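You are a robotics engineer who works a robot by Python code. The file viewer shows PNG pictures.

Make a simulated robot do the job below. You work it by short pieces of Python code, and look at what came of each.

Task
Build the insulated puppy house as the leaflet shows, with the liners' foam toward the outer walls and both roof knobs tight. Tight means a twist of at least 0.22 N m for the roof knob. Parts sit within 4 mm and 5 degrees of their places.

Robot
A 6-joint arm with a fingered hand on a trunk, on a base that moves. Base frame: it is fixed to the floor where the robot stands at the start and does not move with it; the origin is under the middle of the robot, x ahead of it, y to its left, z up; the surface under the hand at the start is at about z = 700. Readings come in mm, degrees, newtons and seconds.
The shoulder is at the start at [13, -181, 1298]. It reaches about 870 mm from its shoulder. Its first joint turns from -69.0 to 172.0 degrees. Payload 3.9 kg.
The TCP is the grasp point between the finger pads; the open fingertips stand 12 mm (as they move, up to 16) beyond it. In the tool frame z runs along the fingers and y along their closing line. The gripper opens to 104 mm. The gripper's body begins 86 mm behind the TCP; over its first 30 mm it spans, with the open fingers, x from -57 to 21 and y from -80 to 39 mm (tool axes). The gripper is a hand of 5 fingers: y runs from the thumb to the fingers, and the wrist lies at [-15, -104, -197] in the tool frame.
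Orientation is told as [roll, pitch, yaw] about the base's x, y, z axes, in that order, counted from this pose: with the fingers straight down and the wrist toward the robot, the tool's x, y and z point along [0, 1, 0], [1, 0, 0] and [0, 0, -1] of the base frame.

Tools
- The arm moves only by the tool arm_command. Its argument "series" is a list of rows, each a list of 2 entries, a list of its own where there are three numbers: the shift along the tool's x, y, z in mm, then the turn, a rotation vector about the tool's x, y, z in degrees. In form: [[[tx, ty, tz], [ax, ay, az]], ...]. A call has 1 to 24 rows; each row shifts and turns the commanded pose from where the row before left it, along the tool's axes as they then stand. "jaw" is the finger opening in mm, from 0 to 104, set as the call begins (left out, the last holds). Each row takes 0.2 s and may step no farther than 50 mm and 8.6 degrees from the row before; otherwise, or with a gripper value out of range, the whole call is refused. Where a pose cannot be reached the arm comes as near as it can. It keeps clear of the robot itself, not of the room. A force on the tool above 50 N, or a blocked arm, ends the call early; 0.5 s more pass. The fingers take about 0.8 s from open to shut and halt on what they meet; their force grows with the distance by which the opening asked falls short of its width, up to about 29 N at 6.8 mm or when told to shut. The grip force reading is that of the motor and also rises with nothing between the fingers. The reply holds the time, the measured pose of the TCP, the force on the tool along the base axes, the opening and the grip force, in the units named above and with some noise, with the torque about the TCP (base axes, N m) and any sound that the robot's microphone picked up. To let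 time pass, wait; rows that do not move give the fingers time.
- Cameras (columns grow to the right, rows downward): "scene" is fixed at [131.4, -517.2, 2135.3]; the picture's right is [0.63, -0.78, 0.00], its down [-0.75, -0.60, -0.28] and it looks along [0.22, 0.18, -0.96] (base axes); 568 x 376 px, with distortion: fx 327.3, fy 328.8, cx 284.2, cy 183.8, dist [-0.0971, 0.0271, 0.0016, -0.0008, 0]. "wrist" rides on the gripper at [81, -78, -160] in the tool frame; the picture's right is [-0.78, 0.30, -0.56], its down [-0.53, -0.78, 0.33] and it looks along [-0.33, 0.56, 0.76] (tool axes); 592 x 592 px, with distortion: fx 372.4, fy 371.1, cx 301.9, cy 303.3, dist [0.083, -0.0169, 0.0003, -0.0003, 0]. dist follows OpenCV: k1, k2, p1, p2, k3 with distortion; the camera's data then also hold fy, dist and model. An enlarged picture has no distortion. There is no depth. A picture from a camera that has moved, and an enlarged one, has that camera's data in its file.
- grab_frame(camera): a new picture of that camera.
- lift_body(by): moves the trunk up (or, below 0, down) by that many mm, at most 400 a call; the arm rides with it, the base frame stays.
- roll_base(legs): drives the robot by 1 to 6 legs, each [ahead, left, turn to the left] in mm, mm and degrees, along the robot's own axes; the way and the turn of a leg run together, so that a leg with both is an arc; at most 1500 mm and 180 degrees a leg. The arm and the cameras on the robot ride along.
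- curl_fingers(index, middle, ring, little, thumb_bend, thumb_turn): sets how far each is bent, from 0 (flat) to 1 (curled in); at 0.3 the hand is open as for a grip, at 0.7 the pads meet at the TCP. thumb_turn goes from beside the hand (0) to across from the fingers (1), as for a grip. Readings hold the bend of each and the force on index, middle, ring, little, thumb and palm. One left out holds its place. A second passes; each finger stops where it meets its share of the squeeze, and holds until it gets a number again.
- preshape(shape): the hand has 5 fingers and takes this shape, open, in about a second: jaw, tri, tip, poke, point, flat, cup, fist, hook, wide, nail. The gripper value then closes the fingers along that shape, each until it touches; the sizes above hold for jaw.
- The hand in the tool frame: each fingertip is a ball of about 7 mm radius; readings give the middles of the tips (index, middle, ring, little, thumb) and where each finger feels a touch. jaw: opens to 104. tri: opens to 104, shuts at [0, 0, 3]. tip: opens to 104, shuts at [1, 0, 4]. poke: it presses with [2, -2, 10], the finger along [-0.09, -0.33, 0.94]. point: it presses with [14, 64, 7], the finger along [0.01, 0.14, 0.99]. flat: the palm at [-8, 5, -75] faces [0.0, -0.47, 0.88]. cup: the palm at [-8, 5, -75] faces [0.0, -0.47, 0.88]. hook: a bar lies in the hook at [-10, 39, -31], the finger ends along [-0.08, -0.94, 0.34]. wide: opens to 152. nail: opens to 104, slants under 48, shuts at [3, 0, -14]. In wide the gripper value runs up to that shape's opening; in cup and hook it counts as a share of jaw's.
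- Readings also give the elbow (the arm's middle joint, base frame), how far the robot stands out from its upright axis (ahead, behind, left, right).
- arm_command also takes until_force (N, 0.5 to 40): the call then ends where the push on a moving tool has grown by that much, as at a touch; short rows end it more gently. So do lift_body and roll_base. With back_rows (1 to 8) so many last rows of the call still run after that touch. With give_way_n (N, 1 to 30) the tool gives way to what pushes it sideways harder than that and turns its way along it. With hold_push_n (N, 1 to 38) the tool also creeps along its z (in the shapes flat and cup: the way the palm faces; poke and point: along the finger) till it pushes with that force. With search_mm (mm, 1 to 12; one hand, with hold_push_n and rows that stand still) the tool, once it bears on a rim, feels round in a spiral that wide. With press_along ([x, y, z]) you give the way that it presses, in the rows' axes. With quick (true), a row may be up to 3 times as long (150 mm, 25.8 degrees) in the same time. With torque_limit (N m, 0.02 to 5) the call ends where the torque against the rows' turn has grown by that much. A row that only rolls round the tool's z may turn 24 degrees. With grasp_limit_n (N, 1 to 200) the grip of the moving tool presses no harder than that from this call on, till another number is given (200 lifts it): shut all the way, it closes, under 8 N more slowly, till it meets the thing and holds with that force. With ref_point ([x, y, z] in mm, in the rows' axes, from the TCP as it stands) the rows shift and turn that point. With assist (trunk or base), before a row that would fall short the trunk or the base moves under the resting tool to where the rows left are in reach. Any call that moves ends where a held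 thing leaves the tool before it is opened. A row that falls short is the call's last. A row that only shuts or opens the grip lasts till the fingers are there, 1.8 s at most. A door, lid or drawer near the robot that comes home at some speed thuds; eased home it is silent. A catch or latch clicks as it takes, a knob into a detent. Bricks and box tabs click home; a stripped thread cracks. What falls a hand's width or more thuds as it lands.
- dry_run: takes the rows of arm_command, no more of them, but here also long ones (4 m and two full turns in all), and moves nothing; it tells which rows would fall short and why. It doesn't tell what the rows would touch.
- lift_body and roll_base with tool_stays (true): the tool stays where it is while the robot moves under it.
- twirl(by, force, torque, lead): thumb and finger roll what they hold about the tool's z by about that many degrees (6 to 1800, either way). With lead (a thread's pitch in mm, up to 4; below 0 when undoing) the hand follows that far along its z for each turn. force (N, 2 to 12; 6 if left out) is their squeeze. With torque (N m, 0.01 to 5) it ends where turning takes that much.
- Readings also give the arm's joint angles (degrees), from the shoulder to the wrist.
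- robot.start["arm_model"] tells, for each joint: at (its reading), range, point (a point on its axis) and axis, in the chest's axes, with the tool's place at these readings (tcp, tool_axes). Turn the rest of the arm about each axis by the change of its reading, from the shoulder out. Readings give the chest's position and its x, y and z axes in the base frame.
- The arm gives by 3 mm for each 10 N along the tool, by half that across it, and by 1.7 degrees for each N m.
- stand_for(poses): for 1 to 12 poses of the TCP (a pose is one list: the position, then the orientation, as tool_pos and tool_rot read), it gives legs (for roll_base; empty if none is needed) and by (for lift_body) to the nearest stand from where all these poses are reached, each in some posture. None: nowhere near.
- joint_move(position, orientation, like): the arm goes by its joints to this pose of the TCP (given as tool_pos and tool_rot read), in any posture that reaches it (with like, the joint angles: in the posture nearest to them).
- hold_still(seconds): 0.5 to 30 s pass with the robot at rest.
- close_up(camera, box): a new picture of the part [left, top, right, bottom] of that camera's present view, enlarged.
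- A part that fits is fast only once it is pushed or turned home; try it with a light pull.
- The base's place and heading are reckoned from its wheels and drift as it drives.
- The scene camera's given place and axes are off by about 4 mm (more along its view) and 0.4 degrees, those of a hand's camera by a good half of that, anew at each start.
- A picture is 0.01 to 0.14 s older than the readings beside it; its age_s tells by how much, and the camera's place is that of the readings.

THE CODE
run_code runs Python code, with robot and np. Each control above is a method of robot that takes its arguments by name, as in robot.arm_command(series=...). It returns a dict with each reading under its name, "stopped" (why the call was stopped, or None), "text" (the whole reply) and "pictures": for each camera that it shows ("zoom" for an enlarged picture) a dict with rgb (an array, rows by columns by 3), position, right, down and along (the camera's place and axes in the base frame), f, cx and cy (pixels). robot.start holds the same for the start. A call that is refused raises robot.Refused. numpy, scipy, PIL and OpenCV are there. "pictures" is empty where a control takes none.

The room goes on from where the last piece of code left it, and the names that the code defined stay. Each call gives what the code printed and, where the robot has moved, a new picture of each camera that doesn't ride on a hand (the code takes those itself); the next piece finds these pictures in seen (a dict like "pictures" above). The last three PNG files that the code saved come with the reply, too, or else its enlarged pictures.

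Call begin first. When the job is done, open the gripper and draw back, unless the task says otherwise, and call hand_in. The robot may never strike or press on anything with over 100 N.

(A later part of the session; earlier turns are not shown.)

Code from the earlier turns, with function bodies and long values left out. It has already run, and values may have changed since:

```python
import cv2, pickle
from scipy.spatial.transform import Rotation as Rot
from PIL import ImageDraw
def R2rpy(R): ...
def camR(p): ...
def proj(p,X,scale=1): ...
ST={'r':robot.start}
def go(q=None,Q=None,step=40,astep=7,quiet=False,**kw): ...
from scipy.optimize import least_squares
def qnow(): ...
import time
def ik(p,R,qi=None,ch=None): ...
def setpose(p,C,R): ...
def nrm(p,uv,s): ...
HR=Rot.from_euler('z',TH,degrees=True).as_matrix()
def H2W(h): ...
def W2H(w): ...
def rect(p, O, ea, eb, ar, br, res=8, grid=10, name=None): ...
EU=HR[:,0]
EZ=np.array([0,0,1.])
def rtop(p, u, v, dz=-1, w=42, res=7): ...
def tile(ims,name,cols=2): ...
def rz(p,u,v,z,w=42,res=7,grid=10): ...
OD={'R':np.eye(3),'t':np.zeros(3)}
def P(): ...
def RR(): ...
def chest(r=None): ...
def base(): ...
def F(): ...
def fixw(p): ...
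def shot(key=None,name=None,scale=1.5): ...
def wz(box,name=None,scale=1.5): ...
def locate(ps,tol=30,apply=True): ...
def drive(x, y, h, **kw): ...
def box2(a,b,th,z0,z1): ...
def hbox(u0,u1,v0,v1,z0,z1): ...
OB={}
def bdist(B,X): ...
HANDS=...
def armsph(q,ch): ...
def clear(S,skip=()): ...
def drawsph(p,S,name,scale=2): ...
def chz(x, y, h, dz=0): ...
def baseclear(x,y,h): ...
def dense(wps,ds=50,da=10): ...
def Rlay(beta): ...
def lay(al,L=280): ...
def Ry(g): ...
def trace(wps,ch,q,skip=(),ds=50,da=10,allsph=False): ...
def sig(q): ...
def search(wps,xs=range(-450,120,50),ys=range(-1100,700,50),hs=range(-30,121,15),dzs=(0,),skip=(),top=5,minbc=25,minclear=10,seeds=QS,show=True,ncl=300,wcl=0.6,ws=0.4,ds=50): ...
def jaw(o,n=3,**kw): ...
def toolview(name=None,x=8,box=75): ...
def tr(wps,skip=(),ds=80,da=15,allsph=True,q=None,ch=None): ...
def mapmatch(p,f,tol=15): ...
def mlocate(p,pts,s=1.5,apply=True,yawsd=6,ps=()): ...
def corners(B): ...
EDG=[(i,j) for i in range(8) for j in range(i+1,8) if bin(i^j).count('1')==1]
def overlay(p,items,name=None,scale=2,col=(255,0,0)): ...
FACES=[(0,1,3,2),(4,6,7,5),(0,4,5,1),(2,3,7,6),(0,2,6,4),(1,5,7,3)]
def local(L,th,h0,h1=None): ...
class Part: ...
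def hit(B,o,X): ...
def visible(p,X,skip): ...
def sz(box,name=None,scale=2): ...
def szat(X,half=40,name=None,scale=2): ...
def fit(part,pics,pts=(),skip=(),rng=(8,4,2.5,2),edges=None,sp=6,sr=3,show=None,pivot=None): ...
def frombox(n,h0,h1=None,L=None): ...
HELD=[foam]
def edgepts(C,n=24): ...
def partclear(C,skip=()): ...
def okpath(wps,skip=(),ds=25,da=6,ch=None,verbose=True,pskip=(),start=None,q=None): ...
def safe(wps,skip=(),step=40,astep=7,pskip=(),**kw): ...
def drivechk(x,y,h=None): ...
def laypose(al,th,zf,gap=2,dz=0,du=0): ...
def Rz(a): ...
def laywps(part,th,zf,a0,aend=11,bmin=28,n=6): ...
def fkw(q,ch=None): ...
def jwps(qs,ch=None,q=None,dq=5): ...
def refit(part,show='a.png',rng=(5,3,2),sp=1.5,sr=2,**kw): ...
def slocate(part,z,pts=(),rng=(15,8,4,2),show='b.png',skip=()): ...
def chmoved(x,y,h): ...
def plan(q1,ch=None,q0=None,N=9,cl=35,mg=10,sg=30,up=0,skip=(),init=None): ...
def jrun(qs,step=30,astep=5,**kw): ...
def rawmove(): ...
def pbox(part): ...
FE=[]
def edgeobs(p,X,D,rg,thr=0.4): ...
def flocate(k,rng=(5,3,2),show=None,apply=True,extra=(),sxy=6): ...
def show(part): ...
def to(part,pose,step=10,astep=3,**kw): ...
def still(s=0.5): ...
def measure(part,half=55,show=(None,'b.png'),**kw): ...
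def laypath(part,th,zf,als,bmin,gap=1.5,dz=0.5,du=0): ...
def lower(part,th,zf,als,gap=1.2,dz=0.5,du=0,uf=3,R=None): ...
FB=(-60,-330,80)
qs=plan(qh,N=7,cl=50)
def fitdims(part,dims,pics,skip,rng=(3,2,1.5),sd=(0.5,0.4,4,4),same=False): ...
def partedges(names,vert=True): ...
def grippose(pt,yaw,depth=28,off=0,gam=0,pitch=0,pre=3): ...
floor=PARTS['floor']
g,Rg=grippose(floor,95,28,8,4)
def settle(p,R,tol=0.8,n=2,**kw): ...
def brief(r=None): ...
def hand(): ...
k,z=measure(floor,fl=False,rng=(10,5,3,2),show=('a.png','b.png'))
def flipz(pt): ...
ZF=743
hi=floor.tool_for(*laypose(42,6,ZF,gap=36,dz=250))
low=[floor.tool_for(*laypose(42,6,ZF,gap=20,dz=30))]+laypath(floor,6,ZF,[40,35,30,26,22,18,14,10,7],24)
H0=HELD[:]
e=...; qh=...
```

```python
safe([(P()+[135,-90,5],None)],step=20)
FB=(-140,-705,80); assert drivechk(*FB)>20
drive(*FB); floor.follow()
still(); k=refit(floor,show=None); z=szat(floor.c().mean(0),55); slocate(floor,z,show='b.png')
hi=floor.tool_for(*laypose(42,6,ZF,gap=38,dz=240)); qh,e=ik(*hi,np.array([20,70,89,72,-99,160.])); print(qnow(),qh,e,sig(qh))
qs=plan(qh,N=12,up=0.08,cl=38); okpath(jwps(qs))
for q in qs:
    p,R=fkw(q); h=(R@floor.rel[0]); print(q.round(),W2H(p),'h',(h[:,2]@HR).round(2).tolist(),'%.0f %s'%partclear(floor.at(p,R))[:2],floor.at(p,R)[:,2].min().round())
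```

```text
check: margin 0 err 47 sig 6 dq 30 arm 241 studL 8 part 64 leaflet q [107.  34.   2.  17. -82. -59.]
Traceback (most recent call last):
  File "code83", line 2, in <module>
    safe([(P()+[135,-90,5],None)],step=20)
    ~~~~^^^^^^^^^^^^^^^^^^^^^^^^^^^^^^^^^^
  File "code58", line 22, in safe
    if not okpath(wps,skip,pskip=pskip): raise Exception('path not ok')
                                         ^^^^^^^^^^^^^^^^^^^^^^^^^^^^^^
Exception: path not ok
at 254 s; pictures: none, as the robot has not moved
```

```python
safe([(P()+[115,-200,5],None)],step=20)
FB=(-140,-705,80); assert drivechk(*FB)>20
drive(*FB); floor.follow()
still(); k=refit(floor,show=None); z=szat(floor.c().mean(0),55); slocate(floor,z,show='b.png')
hi=floor.tool_for(*laypose(42,6,ZF,gap=38,dz=240)); qh,e=ik(*hi,np.array([20,70,89,72,-99,160.])); print(qnow(),qh,e,sig(qh))
qs=plan(qh,N=12,up=0.08,cl=38); okpath(jwps(qs))
for q in qs:
    p,R=fkw(q); h=(R@floor.rel[0]); print(q.round(),W2H(p),'h',(h[:,2]@HR).round(2).tolist(),'%.0f %s'%partclear(floor.at(p,R))[:2],floor.at(p,R)[:,2].min().round())
```

```text
check: margin 8 err 0 sig 38 dq 8 arm 186 studL 6 part 39 WD q [  66.   53.   68.   54. -107.  -33.]
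t 256.9 W [ 596.3   36.5 1301.8] H [ 138.2  314.7 1301.8] rpy [-4.2  0.  98. ] F [ 0.6  1.2 -2.8] M [0.01, 0.06, -0.01] open 0.1 g 29.0  
drive: arm 175 studR 6 part 40 WD base 108
t 260.0 W [ 514.6 -331.5 1299.7] H [  36.5  -48.2 1299.7] rpy [-4.1  0.1 98.1] F [-0.4  0.6 -1.8] M [-0.02, 0.03, 0.01] open 0.1 g 29.6  
base [-142.8 -703.2   79.7] stands out [537.0, 310.0, 295.0, 659.0]
fit: d [ 1.   0.9 -3. ] rot [0.33, 0.11, 1.02] n [110] res 0.09
fit: d [ 1.2 -5.2 -0. ] rot [0.03, 0.25, -0.06] n [133] res 0.25
base now [-142.6 -707.7   79.7]
[  66.4   51.8   69.5   52.9 -108.3  -31.7] [  24.1   68.7   94.8   69.1 -105.8  159.8] 0.0009016292708113883 [44.6]
  check: margin 7 err 0 sig 30 dq 5 arm 168 studR 34 part 25 postBL q [  24.   69.   95.   69. -106.  160.]
[  62.   55.   74.   52. -105.  -19.] [  44.9  -66.1 1305.4] h [0.04, 0.01, 1.0] 50 postBR 1029.0
[  58.   58.   79.   51. -104.   -6.] [  50.4  -82.3 1308. ] h [0.07, -0.01, 1.0] 42 postBR 1027.0
[  54.   61.   83.   50. -104.    7.] [  51.5  -96.9 1308.6] h [0.11, -0.03, 0.99] 39 ribBR 1024.0
[  50.   64.   87.   49. -104.   20.] [  50.  -107.9 1306.9] h [0.15, -0.06, 0.99] 47 ribBR 1018.0
[  46.   66.   90.   49. -105.   34.] [  47.  -114.7 1302. ] h [0.18, -0.11, 0.98] 75 ribBR 1009.0
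[  41.   68.   93.   49. -105.   48.] [  43.4 -117.1 1293.3] h [0.2, -0.18, 0.96] 109 ribBR 998.0
[  37.   70.   95.   50. -105.   63.] [  39.6 -116.  1280.1] h [0.22, -0.26, 0.94] 109 ribFR 984.0
[  33.   71.   96.   51. -105.   78.] [  35.7 -113.  1262.2] h [0.24, -0.35, 0.9] 70 ribFR 969.0
[  30.   71.   97.   54. -105.   93.] [  32.  -109.4 1241.3] h [0.24, -0.45, 0.86] 48 ribFR 958.0
[  27.   72.   97.   57. -105.  109.] [  29.3 -106.3 1221.9] h [0.21, -0.55, 0.81] 47 postFR 954.0
[  25.   71.   96.   60. -105.  126.] [  25.4 -101.4 1204.6] h [0.16, -0.64, 0.75] 61 ribBL 960.0
[  24.   71.   96.   65. -105.  142.] [  18.6  -94.1 1188.4] h [0.09, -0.71, 0.7] 38 postBL 973.0
[  24.   69.   95.   69. -106.  160.] [   8.1  -88.6 1168.1] h [0.0, -0.74, 0.67] 28 postFL 983.0
at 261 s; pictures: scene, b.png
```

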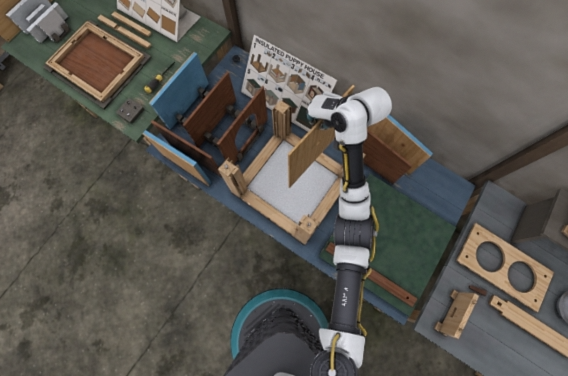

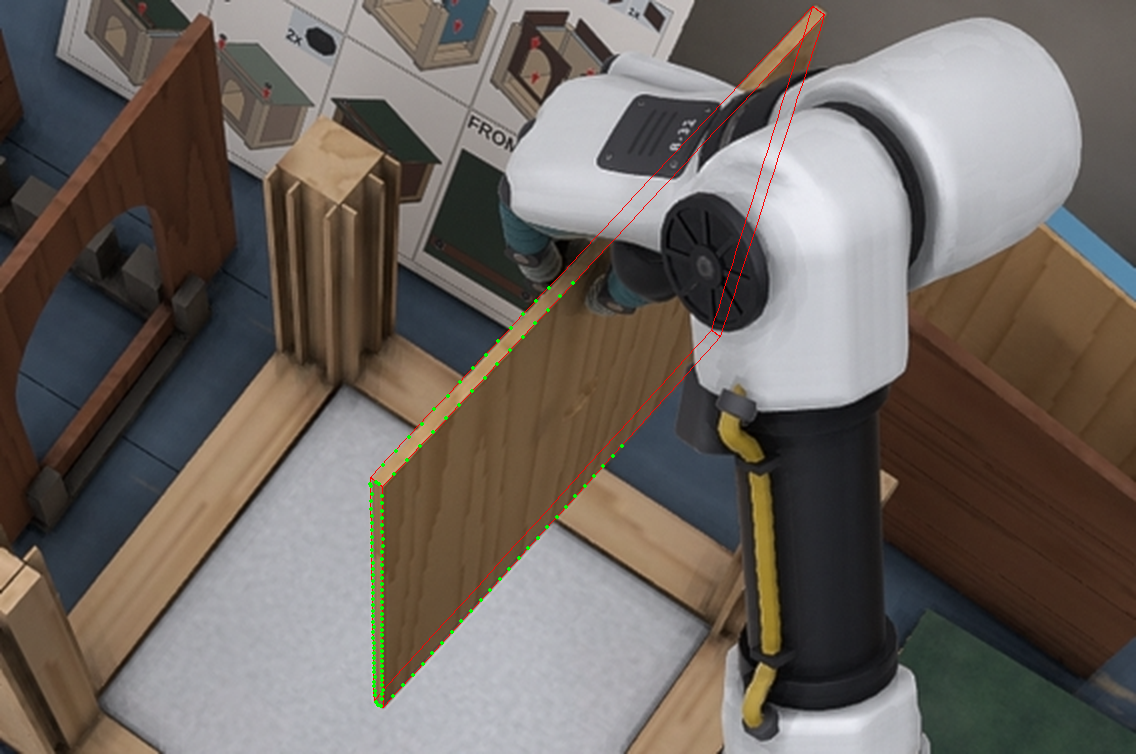

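```python
def selfclear(q,part):
    ch=chest(); p,R=fkw(q,ch); pt=Part(part.loc,R@part.rel[0],p+R@part.rel[1]); S=armsph(q,ch)[:22]; return (bdist(pbox(pt),S[:,:3])-S[:,3]).min()
print([round(selfclear(q,floor)) for q in qs])
floor.loc=local(281,6,301)
k,z=measure(floor,show=None)
jrun(qs[:6]); k,z=measure(floor,rng=(10,5,3,2),show=None); print(floor.rel[1])
jrun(qs[6:9]); k,z=measure(floor,rng=(14,7,3,2),show=('a.png','b.png')); print(floor.rel[1]); hand()
```

```text
[76, 76, 76, 76, 76, 76, 76, 76, 76, 76, 76, 76, 76]
flocate: shift [ 0.4 -0.6] yaw -0.06 rest [ 0.  -0.  -1.7  0.2  0.1  0.2] n 75 res 0.10
fit: d [-0.2  0.2 -3.5] rot [0.01, 0.02, -0.16] n [110, 134] res 0.29
  check: margin 7 err 0 sig 37 dq 5 arm 188 studR 6 part 33 ribBR q [  41.   69.   92.   49. -104.   48.]
t 265.8 W [ 525.6 -403.8 1294.8] H [  43.6 -121.1 1294.8] rpy [10.   4.9 27.9] F [ 0.9 -0.3 -2.8] M [-0.04, -0.05, 0.0] open 0.1 g 29.4  
flocate: shift [-0.5  1.1] yaw -0.05 rest [-0.   0.  -0.1  0.   0.   0. ] n 79 res 0.12
fit: d [-3.  -2.1  4.8] rot [1.51, -2.34, 0.77] n [82, 94] res 0.52
[ 15.8   1.9 270.3]
  check: margin 11 err 0 sig 30 dq 4 arm 234 studR 6 part 60 ribFR q [  29.   71.   96.   54. -104.   93.]
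t 269.0 W [ 517.5 -394.1 1238.8] H [  36.  -110.9 1238.8] rpy [19.4 18.2 -6.1] F [ 0.3 -0.5 -2.3] M [-0.14, -0.05, -0.01] open 0.1 g 29.2  
flocate: shift [5. 4.] yaw 0.18 rest [ 0.   0.  -1.4 -8.1  0.1 -0.1] n 137 res 0.34
fit: d [ -3.8 -11.1  11.1] rot [-0.85, -4.04, 1.76] n [53, 56] res 0.22
[  4.2  11.1 257. ]
  open 0.1 g 29.4 ff [16.9, 7.6, 3.2, 0.0, 27.0, 0.0] touch [[6.4, 3.2, 4.9], [-9.9, -0.4, 2.5], [-25.9, -4.0, 0.6], None, [0.2, -4.2, 2.2]]
at 270 s; pictures: scene, a.png, b.png
```

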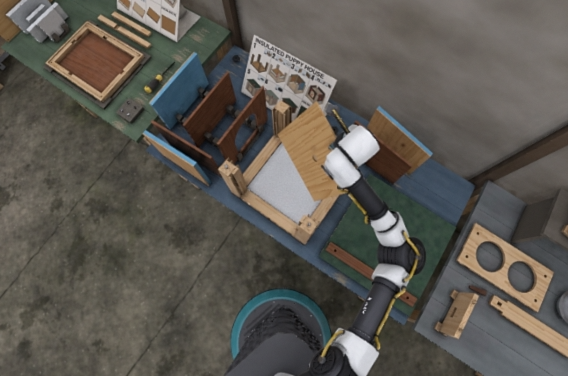

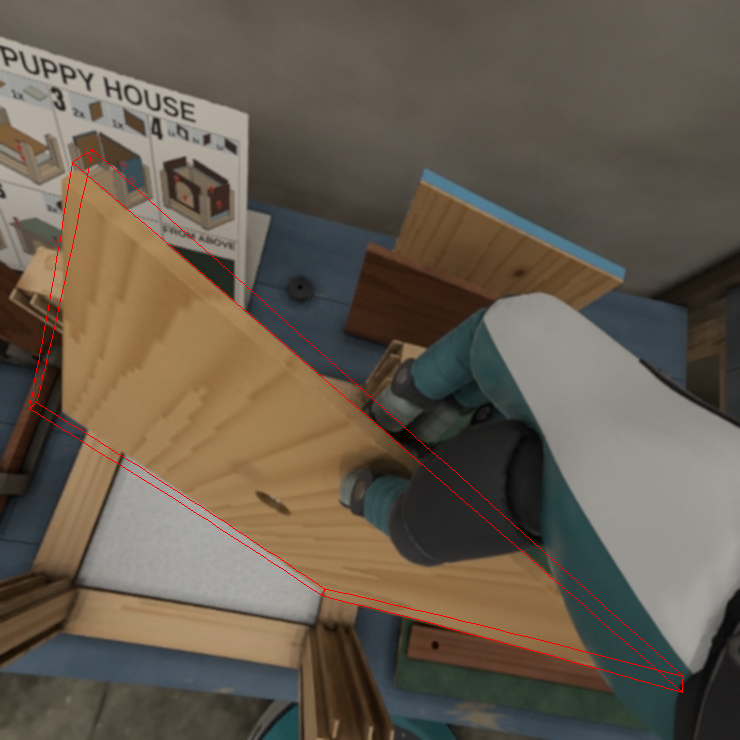

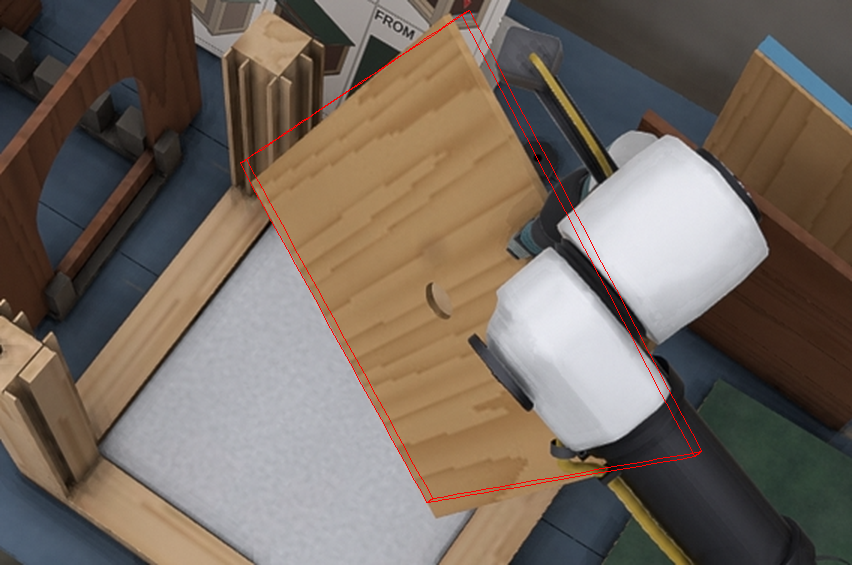

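```python
floor.R=RR()@floor.rel[0]
fit(floor,[k,z],pts=[(k,(65,178),1.25,1),(k,(61,410),1.25,0),(z,(251,183),1.5,0),(z,(437,518),1.5,4),(z,(446,17),1.5,1)],rng=(4,2),sp=20,sr=10); floor.attach()
flocate(k,rng=(8,4,2)); k,z=measure(floor,rng=(6,3,2),show=('a.png','b.png')); print(floor.rel[1],Rot.from_matrix(floor.rel[0]).as_euler('xyz',degrees=True),'grip at',(P()-floor.t)@floor.R); show(floor)
```

```text
fit: d [  1.9   8.6 -14.6] rot [-4.31, 0.6, -0.95] n [87, 100] res 0.37
flocate: shift [1.  0.4] yaw 0.03 rest [ 0.   0.  -1.5 -9.5  0.1 -0.1] n 163 res 0.33
flocate: shift [2.4 4.3] yaw 0.69 rest [  0.    0.  -14.1  -0.1  -0.3   0. ] n 126 res 0.52
fit: d [  6.1  -0.9 -14.7] rot [-0.03, 1.07, -0.85] n [46, 88] res 0.27
[-13.7  26.  283.7] [-175.8   -0.9 -170.3] grip at [-13.4  -7.2 284.8]
  corners (50.7,111.1,1011.4) (102.4,2.0,1287.1) (56.1,109.2,1009.6) (107.8,0.1,1285.4) (-61.3,-135.1,935.0) (-9.5,-244.2,1210.7) (-55.9,-137.0,933.3) (-4.1,-246.1,1209.0)
at 270 s; pictures: scene, a.png, b.png
```

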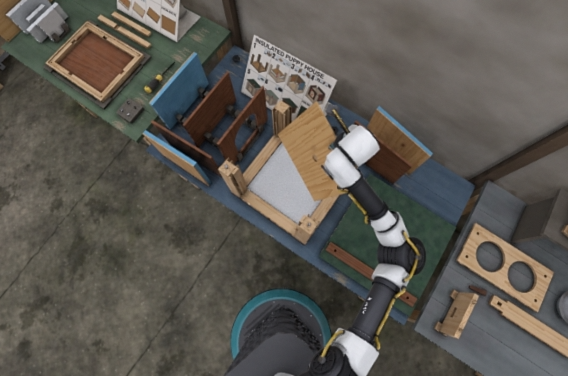

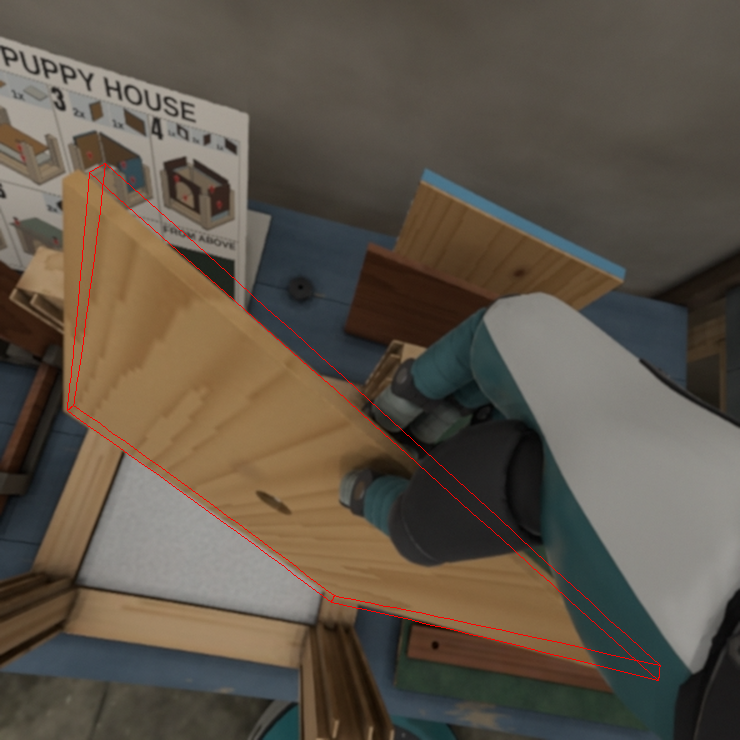

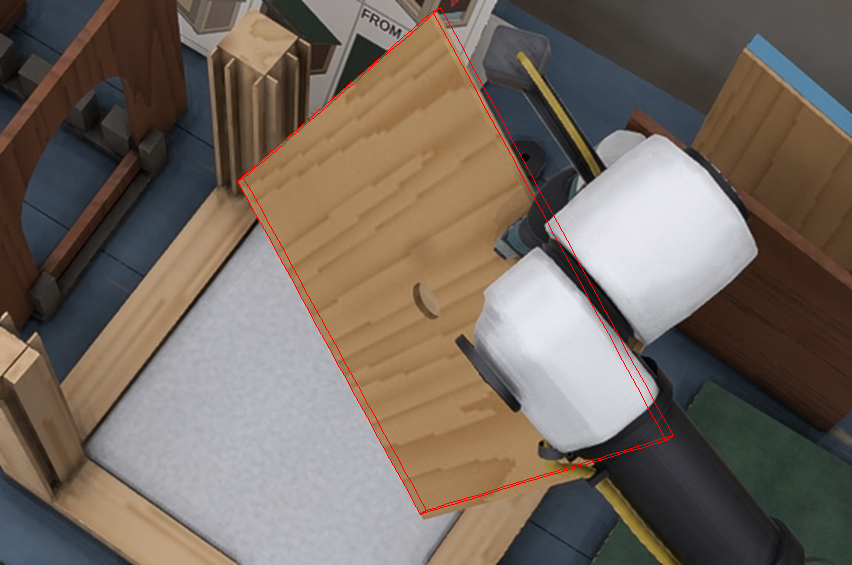

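```python
def rob(r,c): return np.sign(r)*np.sqrt(np.log1p((r/c)**2))*c
def flocate(k,rng=(5,3,2),show=None,apply=True,extra=(),sxy=5):
    X=[];D=[]
    for a,b in list(FE)+list(extra):
        a=H2W(a);b=H2W(b);L=np.linalg.norm(b-a);n=max(3,int(L/8))
        for t in np.linspace(0,1,n+2)[1:-1]: X.append(a+(b-a)*t);D.append((b-a)/L)
    X=np.array(X);D=np.array(D); setpose(k,OD['R']@k['odo'][0]+OD['t'],OD['R']@k['odo'][1]); m=k['position'].copy(); Rc=camR(k)
    Xo=X+(m-X)/np.linalg.norm(m-X,axis=1)[:,None]*8; ok=visible(k,Xo,())
    if HELD:
        B=pbox(HELD[0]); ok&=~hit((B[0],B[1],B[2]+6),m,Xo)
    X=X[ok];D=D[ok]; x=np.zeros(9)
    def pose(x): G=Rot.from_rotvec([0,0,x[2]/1000]).as_matrix(); return m+[x[0],x[1],0]+x[3:6],G@Rc@Rot.from_rotvec(x[6:9]/1000).as_matrix(),G
    for rg in rng:
        o=edgeobs(k,X,D,rg) if len(X) else []
        if len(o)<20: print('flocate: too few edges',len(o)); setpose(k,m,Rc); return
        I=[a[0] for a in o];NN=np.array([a[1] for a in o]);N=np.array([nrm(k,a[2],1) for a in o])
        def e(x): C,R,G=pose(x); Xc=(X[I]-C)@R; return ((Xc[:,:2]/Xc[:,2:]-N)*NN).sum(1)*Xc[:,2]
        x=least_squares(lambda x:np.r_[rob(e(x),max(0.8,rg/3))/1.8,x[:2]/sxy,x[2]/sxy,x[3:6]/0.7,x[6:9]/1.2],x).x; C,R,G=pose(x); setpose(k,C,R)
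    print('  flocate: shift',x[:2],'yaw %.2f'%np.degrees(x[2]/1000),'rest',x[3:],'n',len(o),'/',len(X),'res %.2f'%np.median(np.abs(e(x))))
    if apply: OD['R']=G@OD['R']; OD['t']=G@(OD['t']-m)+m+[x[0],x[1],0]
    if HELD: HELD[0].follow()
    if show:
        im=overlay(k,[],None,1.25);Dr=ImageDraw.Draw(im)
        for u in proj(k,X,1.25): Dr.ellipse([u[0]-1,u[1]-1,u[0]+1,u[1]+1],fill=(255,0,0))
        for a in o: u=(a[2]+.5)*1.25-.5; Dr.ellipse([u[0]-1,u[1]-1,u[0]+1,u[1]+1],fill=(0,255,0))
        im.save(show)
def edgesamples(C,p,skip,edges=None):
    fv=[np.cross(C[a[1]]-C[a[0]],C[a[3]]-C[a[0]])@(p['position']-C[a[0]])>0 for a in FACES]; W=[];D=[];Sil=[]
    for i,j in (edges or EDG):
        nv=sum(v and i in a and j in a for v,a in zip(fv,FACES))
        if not nv: continue
        L=np.linalg.norm(C[i]-C[j])
        for tt in np.linspace(0,1,max(3,int(L/8))+2)[1:-1]: w=np.zeros(8);w[i]=1-tt;w[j]=tt;W.append(w);D.append((C[j]-C[i])/L);Sil.append(nv==1)
    W=np.array(W);D=np.array(D);Sil=np.array(Sil); ok=visible(p,W@C,skip); return W[ok],D[ok],Sil[ok]
def fit(part,pics,pts=(),skip=(),rng=(8,4,2.5,2),edges=None,sp=2,sr=3,show=None,pivot=None):
    R0_,t0_=part.R.copy(),part.t.copy(); pv=P() if pivot is None else pivot
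    def pose(x): G=Rot.from_rotvec(x[3:]/1000).as_matrix(); return G@R0_,G@(t0_-pv)+pv+x[:3]
    PT=[(p,nrm(p,uv,s),i) for p,uv,s,i in pts]; x=np.zeros(6); E=[]; c=1
    def e(x):
        R,t=pose(x); out=[np.zeros(0)]
        for p,Xl,nn,N in E: Xc=(Xl@R.T+t-p['position'])@camR(p); out.append(((Xc[:,:2]/Xc[:,2:]-N)*nn).sum(1)*Xc[:,2])
        return np.concatenate(out)
    def f(x):
        R,t=pose(x); out=[x[:3]/sp,x[3:]/(sr*17.5),rob(e(x),c)/1.8]
        for p,n,i in PT: Xc=(R@part.loc[i]+t-p['position'])@camR(p); out.append((Xc[:2]/Xc[2]-n)*Xc[2]/1.0)
        return np.concatenate(out)
    if PT: x=least_squares(f,x).x
    cnt=[]
    for rg in rng:
        R,t=pose(x); C=part.loc@R.T+t; E=[];cnt=[]; c=max(0.8,rg/3)
        for p in pics:
            W,D,Sil=edgesamples(C,p,skip,edges)
            if rg>3: W,D=W[Sil],D[Sil]
            o=edgeobs(p,W@C,D,rg) if len(W) else []; cnt.append('%d/%d'%(len(o),len(W)))
            if o: E.append((p,W[[a[0] for a in o]]@part.loc,np.array([a[1] for a in o]),np.array([nrm(p,a[2],1) for a in o])))
        x=least_squares(f,x).x
    part.R,part.t=pose(x); r=np.abs(e(x))
    if rng: print('  fit: d',x[:3],'rot',np.round(np.degrees(x[3:]/1000),2).tolist(),'n',cnt,'res %.2f'%np.median(r),'inl %.2f'%np.mean(r<1))
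    if show:
        for p,nm in zip(pics,show):
            if nm: overlay(p,[part.c()],nm,1.25 if 'odo' in p else 1.5)
def coarse(part,k,z=None,skip=(),ang=10,pivot=None):
    # search over turns about the grip for the best edge support
    pv=P() if pivot is None else pivot; pics=[p for p in (k,z) if p is not None]; data=[]
    for p in pics:
        img=cv2.GaussianBlur(np.sqrt(p['rgb'].astype(np.float32)),(0,0),1.0); gx=cv2.Sobel(img,cv2.CV_32F,1,0)/8;gy=cv2.Sobel(img,cv2.CV_32F,0,1)/8
        J=[cv2.GaussianBlur((a*b).sum(2),(0,0),1.2) for a,b in ((gx,gx),(gx,gy),(gy,gy))]
        W,D,Sil=edgesamples(part.c(),p,skip); data.append((p,J,(W@part.c())[Sil]-pv,D[Sil]))
    def score(RV):
        G=Rot.from_rotvec(np.radians(RV)).as_matrix(); S=np.zeros(len(RV))
        for p,J,X,D in data:
            if not len(X): continue
            Xw=np.einsum('gij,nj->gni',G,X)+pv; u=proj(p,Xw.reshape(-1,3)); tg=np.tile(proj(p,X+pv+D)-proj(p,X+pv),(len(RV),1)); tg/=np.linalg.norm(tg,axis=1)[:,None]
            h,w=J[0].shape; ix=np.clip(np.rint(u[:,0]).astype(int),0,w-1);iy=np.clip(np.rint(u[:,1]).astype(int),0,h-1)
            v=np.sqrt(np.maximum(J[0][iy,ix]*tg[:,1]**2-2*J[1][iy,ix]*tg[:,0]*tg[:,1]+J[2][iy,ix]*tg[:,0]**2,0))-np.sqrt(np.maximum(J[0][iy,ix]*tg[:,0]**2+2*J[1][iy,ix]*tg[:,0]*tg[:,1]+J[2][iy,ix]*tg[:,1]**2,0))
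            S+=np.clip(v,0,0.35).reshape(len(RV),-1).sum(1)
        return S
    g=np.arange(-ang,ang+.01,0.8); RV=np.array(np.meshgrid(g,g,g)).reshape(3,-1).T
    S=np.concatenate([score(RV[i:i+1500]) for i in range(0,len(RV),1500)]); b=RV[S.argmax()]
    G=Rot.from_rotvec(np.radians(b)).as_matrix(); part.R=G@part.R; part.t=G@(part.t-pv)+pv; print('  coarse',b,'score %.0f (median %.0f)'%(S.max(),np.median(S)))
def regrip(part,gp): part.t=P()-part.R@np.array(gp); part.attach()
def measure(part,half=55,show=(None,'b.png'),rng=(4,3,2),fl=True,centre=None,ang=0,extra=(),pts=(),sp=2,**kw):
    still(); part.follow(); k=shot()
    z=szat(part.c().mean(0) if centre is None else centre,half)
    if ang: coarse(part,k,z,ang=ang,skip=kw.get('skip',())); part.attach()
    if fl: flocate(k,extra=extra)
    fit(part,[k,z],rng=rng,sp=sp,sr=2,show=show,**kw); part.attach(); return k,z
locate([k],tol=40); floor.follow(); regrip(floor,[-8,0.5,271])
t=time.time(); k,z=measure(floor,ang=8,fl=False,show=('a.png','b.png')); print(time.time()-t)
print(Rot.from_matrix(floor.rel[0]).as_euler('xyz',degrees=True),'grip at',(P()-floor.t)@floor.R); show(floor)
```

```text
matches [191]
shift [-9.3 -6.9] yaw -0.96 sd [1.1 1.  1.6] res 0.30 rest [ 0.  -0.   0.3  0.2 -0.2  0.1]
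  coarse [-0.  -1.6  0.8] score 58 (median 15)
  fit: d [-0.8  0.1  1.5] rot [-0.12, 0.19, -0.17] n ['91/97', '100/107'] res 0.16 inl 0.99
8.258525371551514
[-174.7   -0.9 -171.4] grip at [ -7.8   1.7 269.8]
  corners (43.8,106.1,1028.7) (88.1,-2.4,1305.9) (49.2,104.1,1027.0) (93.6,-4.3,1304.3) (-67.7,-139.7,950.3) (-23.3,-248.2,1227.6) (-62.3,-141.6,948.7) (-17.9,-250.1,1225.9)
at 271 s; pictures: scene, a.png, b.png
```

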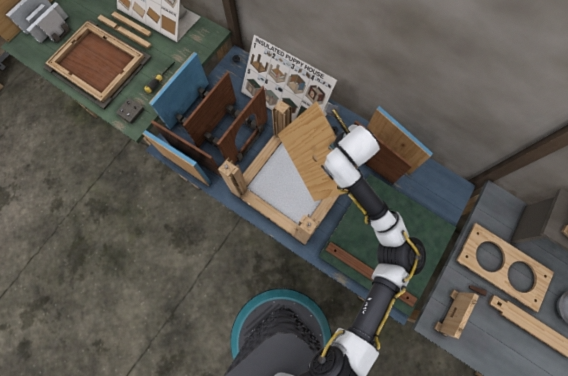

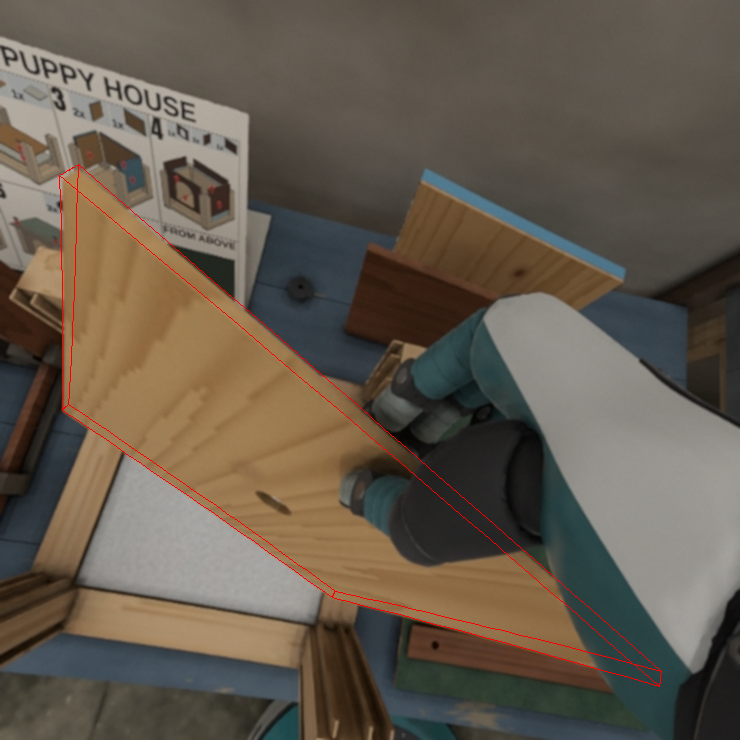

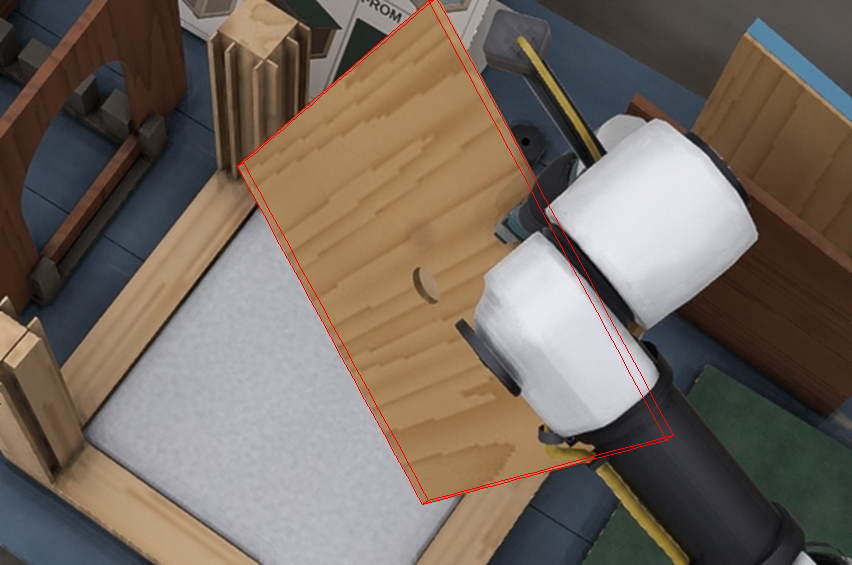

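```python
hi=floor.tool_for(*laypose(48,6,ZF,gap=55,dz=200)); qh,e=ik(*hi,np.array([20,70,89,72,-99,160.])); print(qnow(),qh,e,sig(qh))
qs=plan(qh,N=5,cl=38); jrun(qs)
k,z=measure(floor,ang=8,show=(None,'b.png'))
print(Rot.from_matrix(floor.rel[0]).as_euler('xyz',degrees=True),'grip at',(P()-floor.t)@floor.R); show(floor); hand()
```

```text
[  28.7   72.2   96.9   54.5 -104.3   94.1] [ 15.4  72.6  97.5  71.3 -96.4 166. ] 0.0010314551544983914 [36.5]
  check: margin 7 err 0 sig 30 dq 4 arm 150 studR 34 part 35 postBL q [ 16.  72.  96.  71. -97. 165.]
t 275.0 W [ 491.6 -370.9 1142.6] H [  11.4  -86.3 1142.6] rpy [  8.4  46.8 -74.1] F [-0.3 -0.6 -2.8] M [-0.2, -0.04, -0.02] open 0.1 g 28.9  
  coarse [-5.6 -2.4 -0. ] score 66 (median 22)
  flocate: shift [ 0.8 -0.4] yaw 0.12 rest [ 0.  -0.   0.2 -0.6 -0.3 -0.3] n 204 / 213 res 0.29
  fit: d [ 1.   1.4 -0.4] rot [-0.01, 0.13, -0.27] n ['77/94', '160/178'] res 0.25 inl 0.89
[-168.9   -2.3 -172.7] grip at [ -6.7   2.5 271. ]
  corners (153.0,78.9,932.0) (145.1,-100.3,1173.8) (153.2,74.1,928.5) (145.2,-105.1,1170.2) (-127.8,78.4,922.4) (-135.8,-100.8,1164.2) (-127.7,73.6,918.8) (-135.6,-105.6,1160.6)
  open 0.1 g 28.9 ff [18.9, 7.1, 3.1, 0.1, 27.5, 0.0] touch [[7.3, 4.4, 5.6], [-11.0, 0.3, 3.6], [-26.0, -1.5, 0.8], None, [0.1, -5.4, 1.8]]
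at 276 s; pictures: scene, b.png
```

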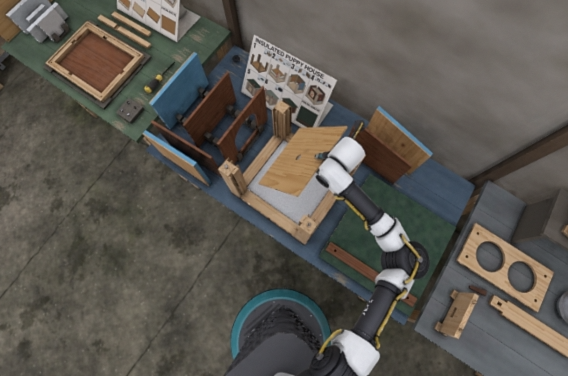

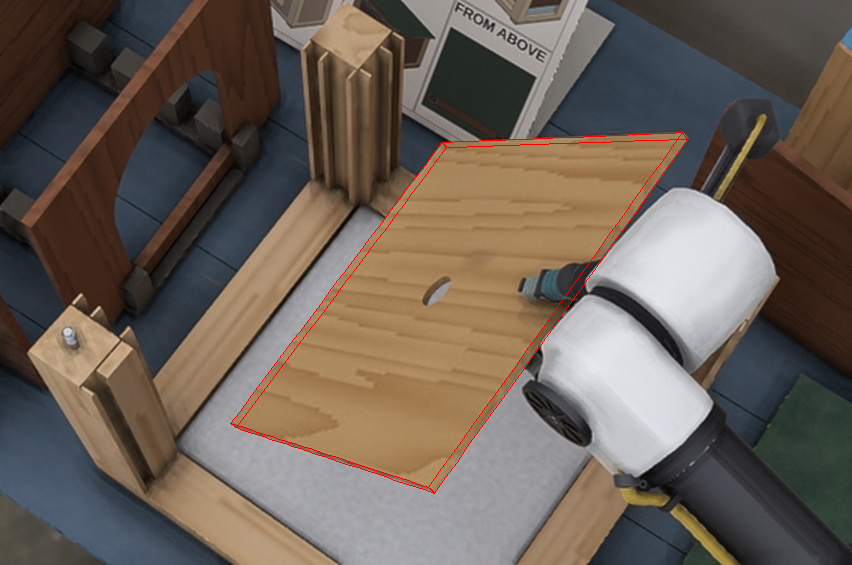

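```python
def rel_info(pt): print('  rel',Rot.from_matrix(pt.rel[0]).as_euler('xyz',degrees=True),'grip at',(P()-pt.t)@pt.R)
safe([floor.tool_for(*laypose(52,6,ZF,gap=45,dz=120)),floor.tool_for(*laypose(52,6,ZF,gap=28,dz=35))],step=25)
k,z=measure(floor,ang=4,show=None); show(floor); rel_info(floor)
to(floor,laypose(52,6,ZF,gap=22,dz=13))
k,z=measure(floor,show=(None,'b.png')); show(floor); rel_info(floor); print(qnow())
```

```text
check: margin 7 err 0 sig 36 dq 5 arm 85 ribFR 26 part 18 postFL q [ 19.  48.  81.  48. -90. 153.]
t 277.5 W [ 486.3 -331.1  992.2] H [  8.3 -46.3 992.2] rpy [  6.1  48.7 -75.7] F [-0.5 -0.6 -3.2] M [-0.23, 0.0, -0.01] open 0.1 g 28.9  
  coarse [-0. -0. -0.] score 69 (median 33)
  flocate: shift [ 0.2 -0.7] yaw 0.03 rest [ 0.  -0.   0.2 -0.1  0.1  0. ] n 163 / 174 res 0.20
  fit: d [-0.9  0.2 -0. ] rot [-0.22, -0.46, -0.06] n ['69/93', '169/179'] res 0.24 inl 0.86
  corners (142.9,122.7,782.4) (140.8,-61.0,1020.8) (142.9,117.9,778.7) (140.8,-65.8,1017.1) (-138.1,122.4,779.7) (-140.2,-61.3,1018.2) (-138.1,117.7,776.1) (-140.2,-66.0,1014.5)
  rel [-168.6   -2.6 -173. ] grip at [ -7.6   2.7 271.1]
  check: margin 20 err 0 sig 87 dq 4 arm 73 studR 12 part 56 table q [ 20.  45.  76.  45. -88. 150.]
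t 279.7 W [ 485.2 -325.5  968.7] H [  7.5 -40.7 968.7] rpy [  5.3  49.2 -76.3] F [ 0.1 -0.9 -3.4] M [-0.22, -0.05, -0.02] open 0.1 g 28.9  
  flocate: shift [-0.1  0.1] yaw 0.05 rest [-0.   0.   1.1 -0.5 -0.1 -0.2] n 178 / 188 res 0.28
  fit: d [-0.  -0.5  1.1] rot [-0.13, 0.02, 0.04] n ['92/94', '151/182'] res 0.20 inl 0.95
  corners (139.8,129.9,759.1) (140.3,-54.9,996.7) (139.8,125.1,755.4) (140.3,-59.7,993.0) (-141.2,129.7,759.6) (-140.7,-55.1,997.2) (-141.2,125.0,755.9) (-140.7,-59.9,993.5)
  rel [-168.5   -2.6 -173. ] grip at [ -7.7   3.  270. ]
[ 20.2  45.3  77.5  45.7 -88.6 150.6]
at 280 s; pictures: scene, b.png
```

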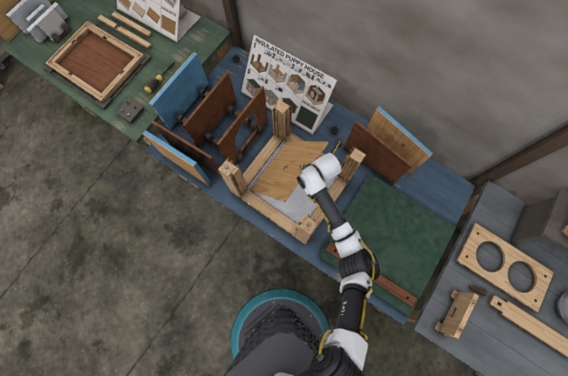

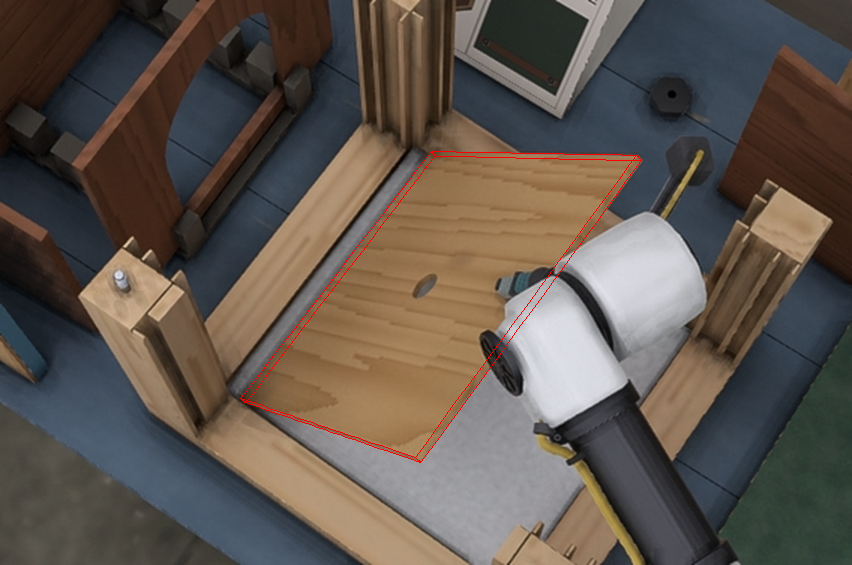

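```python
to(floor,laypose(52,6,ZF,gap=20,dz=2.5),step=4,until_force=3)
k,z=measure(floor,show=None); show(floor)
to(floor,laypose(52,6,ZF,gap=2.5,dz=1),step=4,until_force=3)
k,z=measure(floor,show=(None,'b.png')); show(floor); rel_info(floor)
```

```text
check: margin 22 err 0 sig 90 dq 2 arm 64 studR 12 part 45 table q [ 21.  44.  74.  44. -87. 149.]
t 281.2 W [ 484.  -323.1  957.9] H [  6.4 -38.2 957.9] rpy [  5.9  49.3 -75.7] F [ 0.1  0.2 -3.5] M [-0.21, -0.04, 0.01] open 0.1 g 29.0  
  flocate: shift [ 0.6 -0.2] yaw -0.04 rest [ 0.  -0.   0.7 -0.2 -0.1 -0. ] n 175 / 185 res 0.25
  fit: d [ 1.   0.4 -1.5] rot [0.63, 0.6, 0.21] n ['85/94', '158/181'] res 0.35 inl 0.85
  corners (138.6,135.9,748.8) (141.2,-52.3,983.7) (138.6,131.2,745.0) (141.2,-57.0,979.9) (-142.4,134.3,750.5) (-139.8,-53.9,985.4) (-142.4,129.6,746.8) (-139.8,-58.6,981.7)
  check: margin 23 err 0 sig 90 dq 5 arm 50 studR 12 part 44 table q [ 26.  40.  71.  39. -88. 147.]
t 283.2 W [ 483.  -306.5  959.2] H [  6.3 -21.6 959.2] rpy [  6.2  48.6 -75.9] F [ 0.1  0.1 -2.3] M [-0.19, 0.02, 0.04] open 0.1 g 28.6  
  flocate: shift [0.  0.1] yaw -0.09 rest [ 0.   0.   0.5 -0.4 -0.2 -0. ] n 153 / 164 res 0.29
  fit: d [ 0.7  1.5 -2. ] rot [0.26, 0.41, 0.28] n ['88/94', '136/173'] res 0.35 inl 0.94
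  corners (138.9,152.7,746.5) (141.5,-33.9,982.7) (138.9,148.0,742.8) (141.4,-38.6,979.0) (-142.1,151.9,749.0) (-139.5,-34.7,985.1) (-142.1,147.2,745.3) (-139.5,-39.4,981.4)
  rel [-169.5   -1.6 -172.6] grip at [ -5.8   2.3 273.8]
at 284 s; pictures: scene, b.png
```

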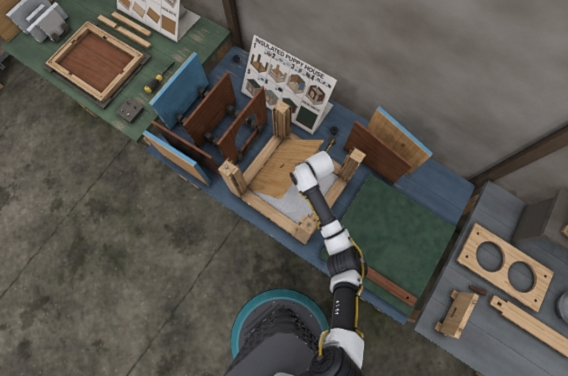

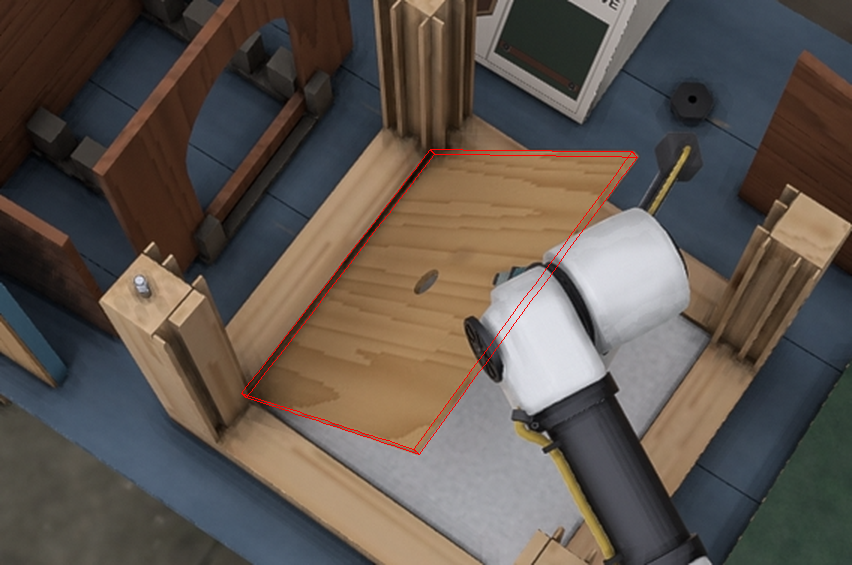

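```python
Rstart=RR(); gp=np.array([-7,1.5,272.])
def Rb(db): return Rot.from_rotvec(EU*np.radians(db)).as_matrix()@Rstart
def tiltpath(als,dbs,gap=1.2,dz=0):
    w=[]
    for a,db in zip(als,dbs): Rp,t=laypose(a,6,ZF,gap,dz); w.append((Rp@gp+t,Rb(db)))
    return w,Rp
def tilt(als,dbs,uf=5,**kw):
    w,Rp=tiltpath(als,dbs); HELD.clear()
    try: r=safe(w,step=8,astep=3,skip=('sillR',),until_force=uf,**kw)
    finally: HELD[:]=[floor]
    floor.R=Rp; regrip(floor,gp)
HELD.clear(); okpath(tiltpath([48,44,40,35,30,25,20,15,10,7],[2,5,8,12,15,15,15,15,15,15])[0],skip=('sillR',)); HELD[:]=[floor]
tilt([49,46,43,40],[1.5,3.5,5.5,8])
jaw(0,n=3,grasp_limit_n=14); brief()
k,z=measure(floor,show=None); show(floor); rel_info(floor)
tilt([37,34,31,28,25],[10,12,14,15,15])
k,z=measure(floor,show=(None,'b.png')); show(floor); rel_info(floor)
```

```text
check: margin 22 err 0 sig 66 dq 9 arm 17 ribFR 16  q [  6.  40.  55.  63. -47. 126.]
  check: margin 22 err 0 sig 90 dq 6 arm 49 studR 14  q [  8.  48.  78.  53. -71. 150.]
t 286.5 W [ 487.2 -344.6  919.1] H [  8.5 -59.9 919.1] rpy [  9.1  56.4 -73.8] F [-0.4 -0.4 -1.4] M [-0.08, 0.01, -0.01] open 0.1 g 28.5  
t 287.6 W [ 487.7 -344.4  919. ] H [  9.  -59.7 919. ] rpy [  9.1  56.3 -73.9] F [ 0.1 -0.1 -1.9] M [-0.04, -0.04, -0.02] open 0.1 g 14.6  
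   !! mean force: [0.33, -0.41, -1.99]
  flocate: shift [-0.7 -0.2] yaw 0.04 rest [-0.  -0.   0.8 -0.8 -0.4 -0.2] n 140 / 146 res 0.27
  fit: d [-1.9  0.8 -0.3] rot [0.08, 0.24, -0.07] n ['89/95', '186/193'] res 0.37 inl 0.78
  corners (138.7,152.7,746.9) (140.0,-78.1,940.1) (138.7,148.9,742.3) (139.9,-82.0,935.5) (-142.3,152.4,748.4) (-141.0,-78.4,941.5) (-142.3,148.6,743.8) (-141.1,-82.3,936.9)
  rel [-173.2   -1.7 -172.6] grip at [ -8.9   1.9 272.9]
  check: margin 22 err 0 sig 91 dq 5 arm 20 ribFR 16  q [ -1.  48.  74.  61. -53. 143.]
t 291.8 W [ 487.5 -382.6  859. ] H [  6.7 -97.8 859. ] rpy [ 12.1  63.4 -71.2] F [ 0.5 -0.4 -1.1] M [0.0, -0.01, 0.01] open 0.2 g 14.6  
  flocate: shift [0.7 0.3] yaw 0.14 rest [ 0.   0.   0.5 -0.5 -0.3 -0.3] n 89 / 98 res 0.19
  fit: d [-0.8  0.9 -0.6] rot [0.24, 0.31, -0.03] n ['99/107', '200/209'] res 0.36 inl 0.82
  corners (138.8,152.5,748.2) (140.0,-120.8,874.1) (138.8,150.0,742.8) (139.9,-123.4,868.7) (-142.2,152.0,749.4) (-141.0,-121.4,875.3) (-142.2,149.5,744.0) (-141.1,-123.9,869.9)
  rel [ 178.7   -1.9 -172.8] grip at [ -7.8   1.3 273.2]
at 292 s; pictures: scene, b.png
```

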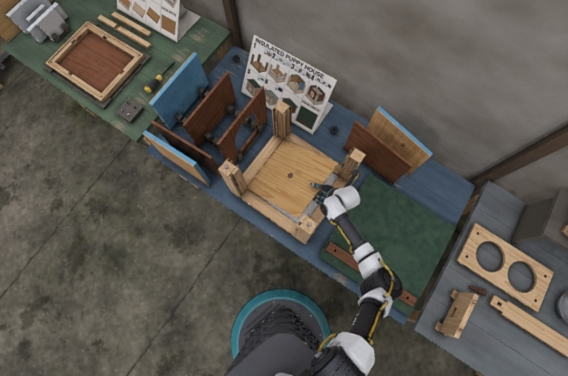

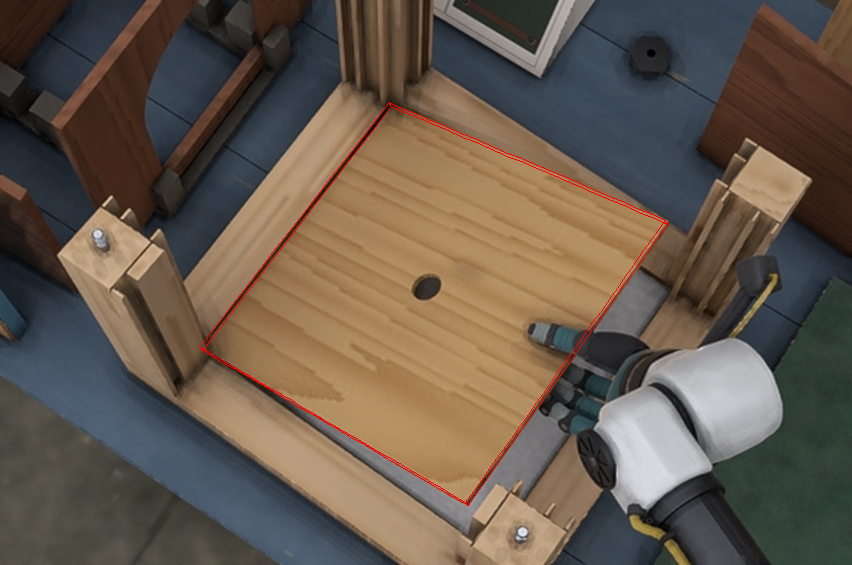

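```python
gp=np.array([-8,1.3,273.])
tilt([22,19,16.5],[15,15,15]); k,z=measure(floor,show=None); show(floor); rel_info(floor)
c=W2H(floor.c()); e=c[[1,5],0].mean(); print('u err',e)
if abs(e)>0.7: gp[0]+=e
tilt([14,12,10],[15,15,15],uf=4); k,z=measure(floor,show=('a.png','b.png')); show(floor); rel_info(floor)
```

```text
check: margin 29 err 0 sig 84 dq 3 arm 18 ribFR 16  q [  0.  45.  67.  61. -50. 137.]
t 294.3 W [ 489.1 -395.5  822.5] H [   7.6 -110.8  822.5] rpy [ 12.7  63.1 -70.4] F [-0.6 -0.1 -0.8] M [0.06, -0.04, 0.01] open 1.3 g 13.8  
  flocate: shift [0.4 1. ] yaw 0.04 rest [ 0.   0.   0.9 -1.  -0.5 -0.2] n 74 / 77 res 0.31
  fit: d [-0.4 -0.4 -0.2] rot [-0.1, -0.03, -0.07] n ['93/102', '178/196'] res 0.24 inl 0.86
  corners (140.1,152.7,748.6) (139.9,-135.8,834.6) (140.1,151.0,742.9) (139.9,-137.5,828.9) (-140.9,152.8,748.5) (-141.1,-135.6,834.5) (-140.9,151.1,742.7) (-141.1,-137.3,828.7)
  rel [ 170.4   -2.2 -172.6] grip at [ -8.4   1.  272.7]
u err -0.5607827566924186
  check: margin 35 err 0 sig 73 dq 3 arm 19 ribFR 16  q [  3.  42.  59.  62. -48. 130.]
t 296.7 W [ 490.6 -403.7  791.6] H [   8.6 -119.   791.6] rpy [ 12.2  63.2 -71.2] F [ 0.3 -0.7 -0.8] M [0.13, -0.19, 0.02] open 0.6 g 14.5  
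  flocate: shift [-0.3 -1.2] yaw -0.06 rest [-0.  -0.   0.7 -0.9 -0.4 -0.1] n 64 / 64 res 0.12
  fit: d [-0.2 -0.6  0.6] rot [-0.24, -0.16, -0.02] n ['84/94', '187/190'] res 0.28 inl 0.91
  corners (140.7,148.9,748.4) (140.6,-147.3,802.0) (140.7,147.8,742.5) (140.6,-148.3,796.1) (-140.3,148.9,747.9) (-140.4,-147.3,801.5) (-140.3,147.8,741.9) (-140.4,-148.4,795.6)
  rel [ 164.1   -1.9 -173.1] grip at [ -8.3   1.8 272.3]
at 297 s; pictures: scene, a.png, b.png
```

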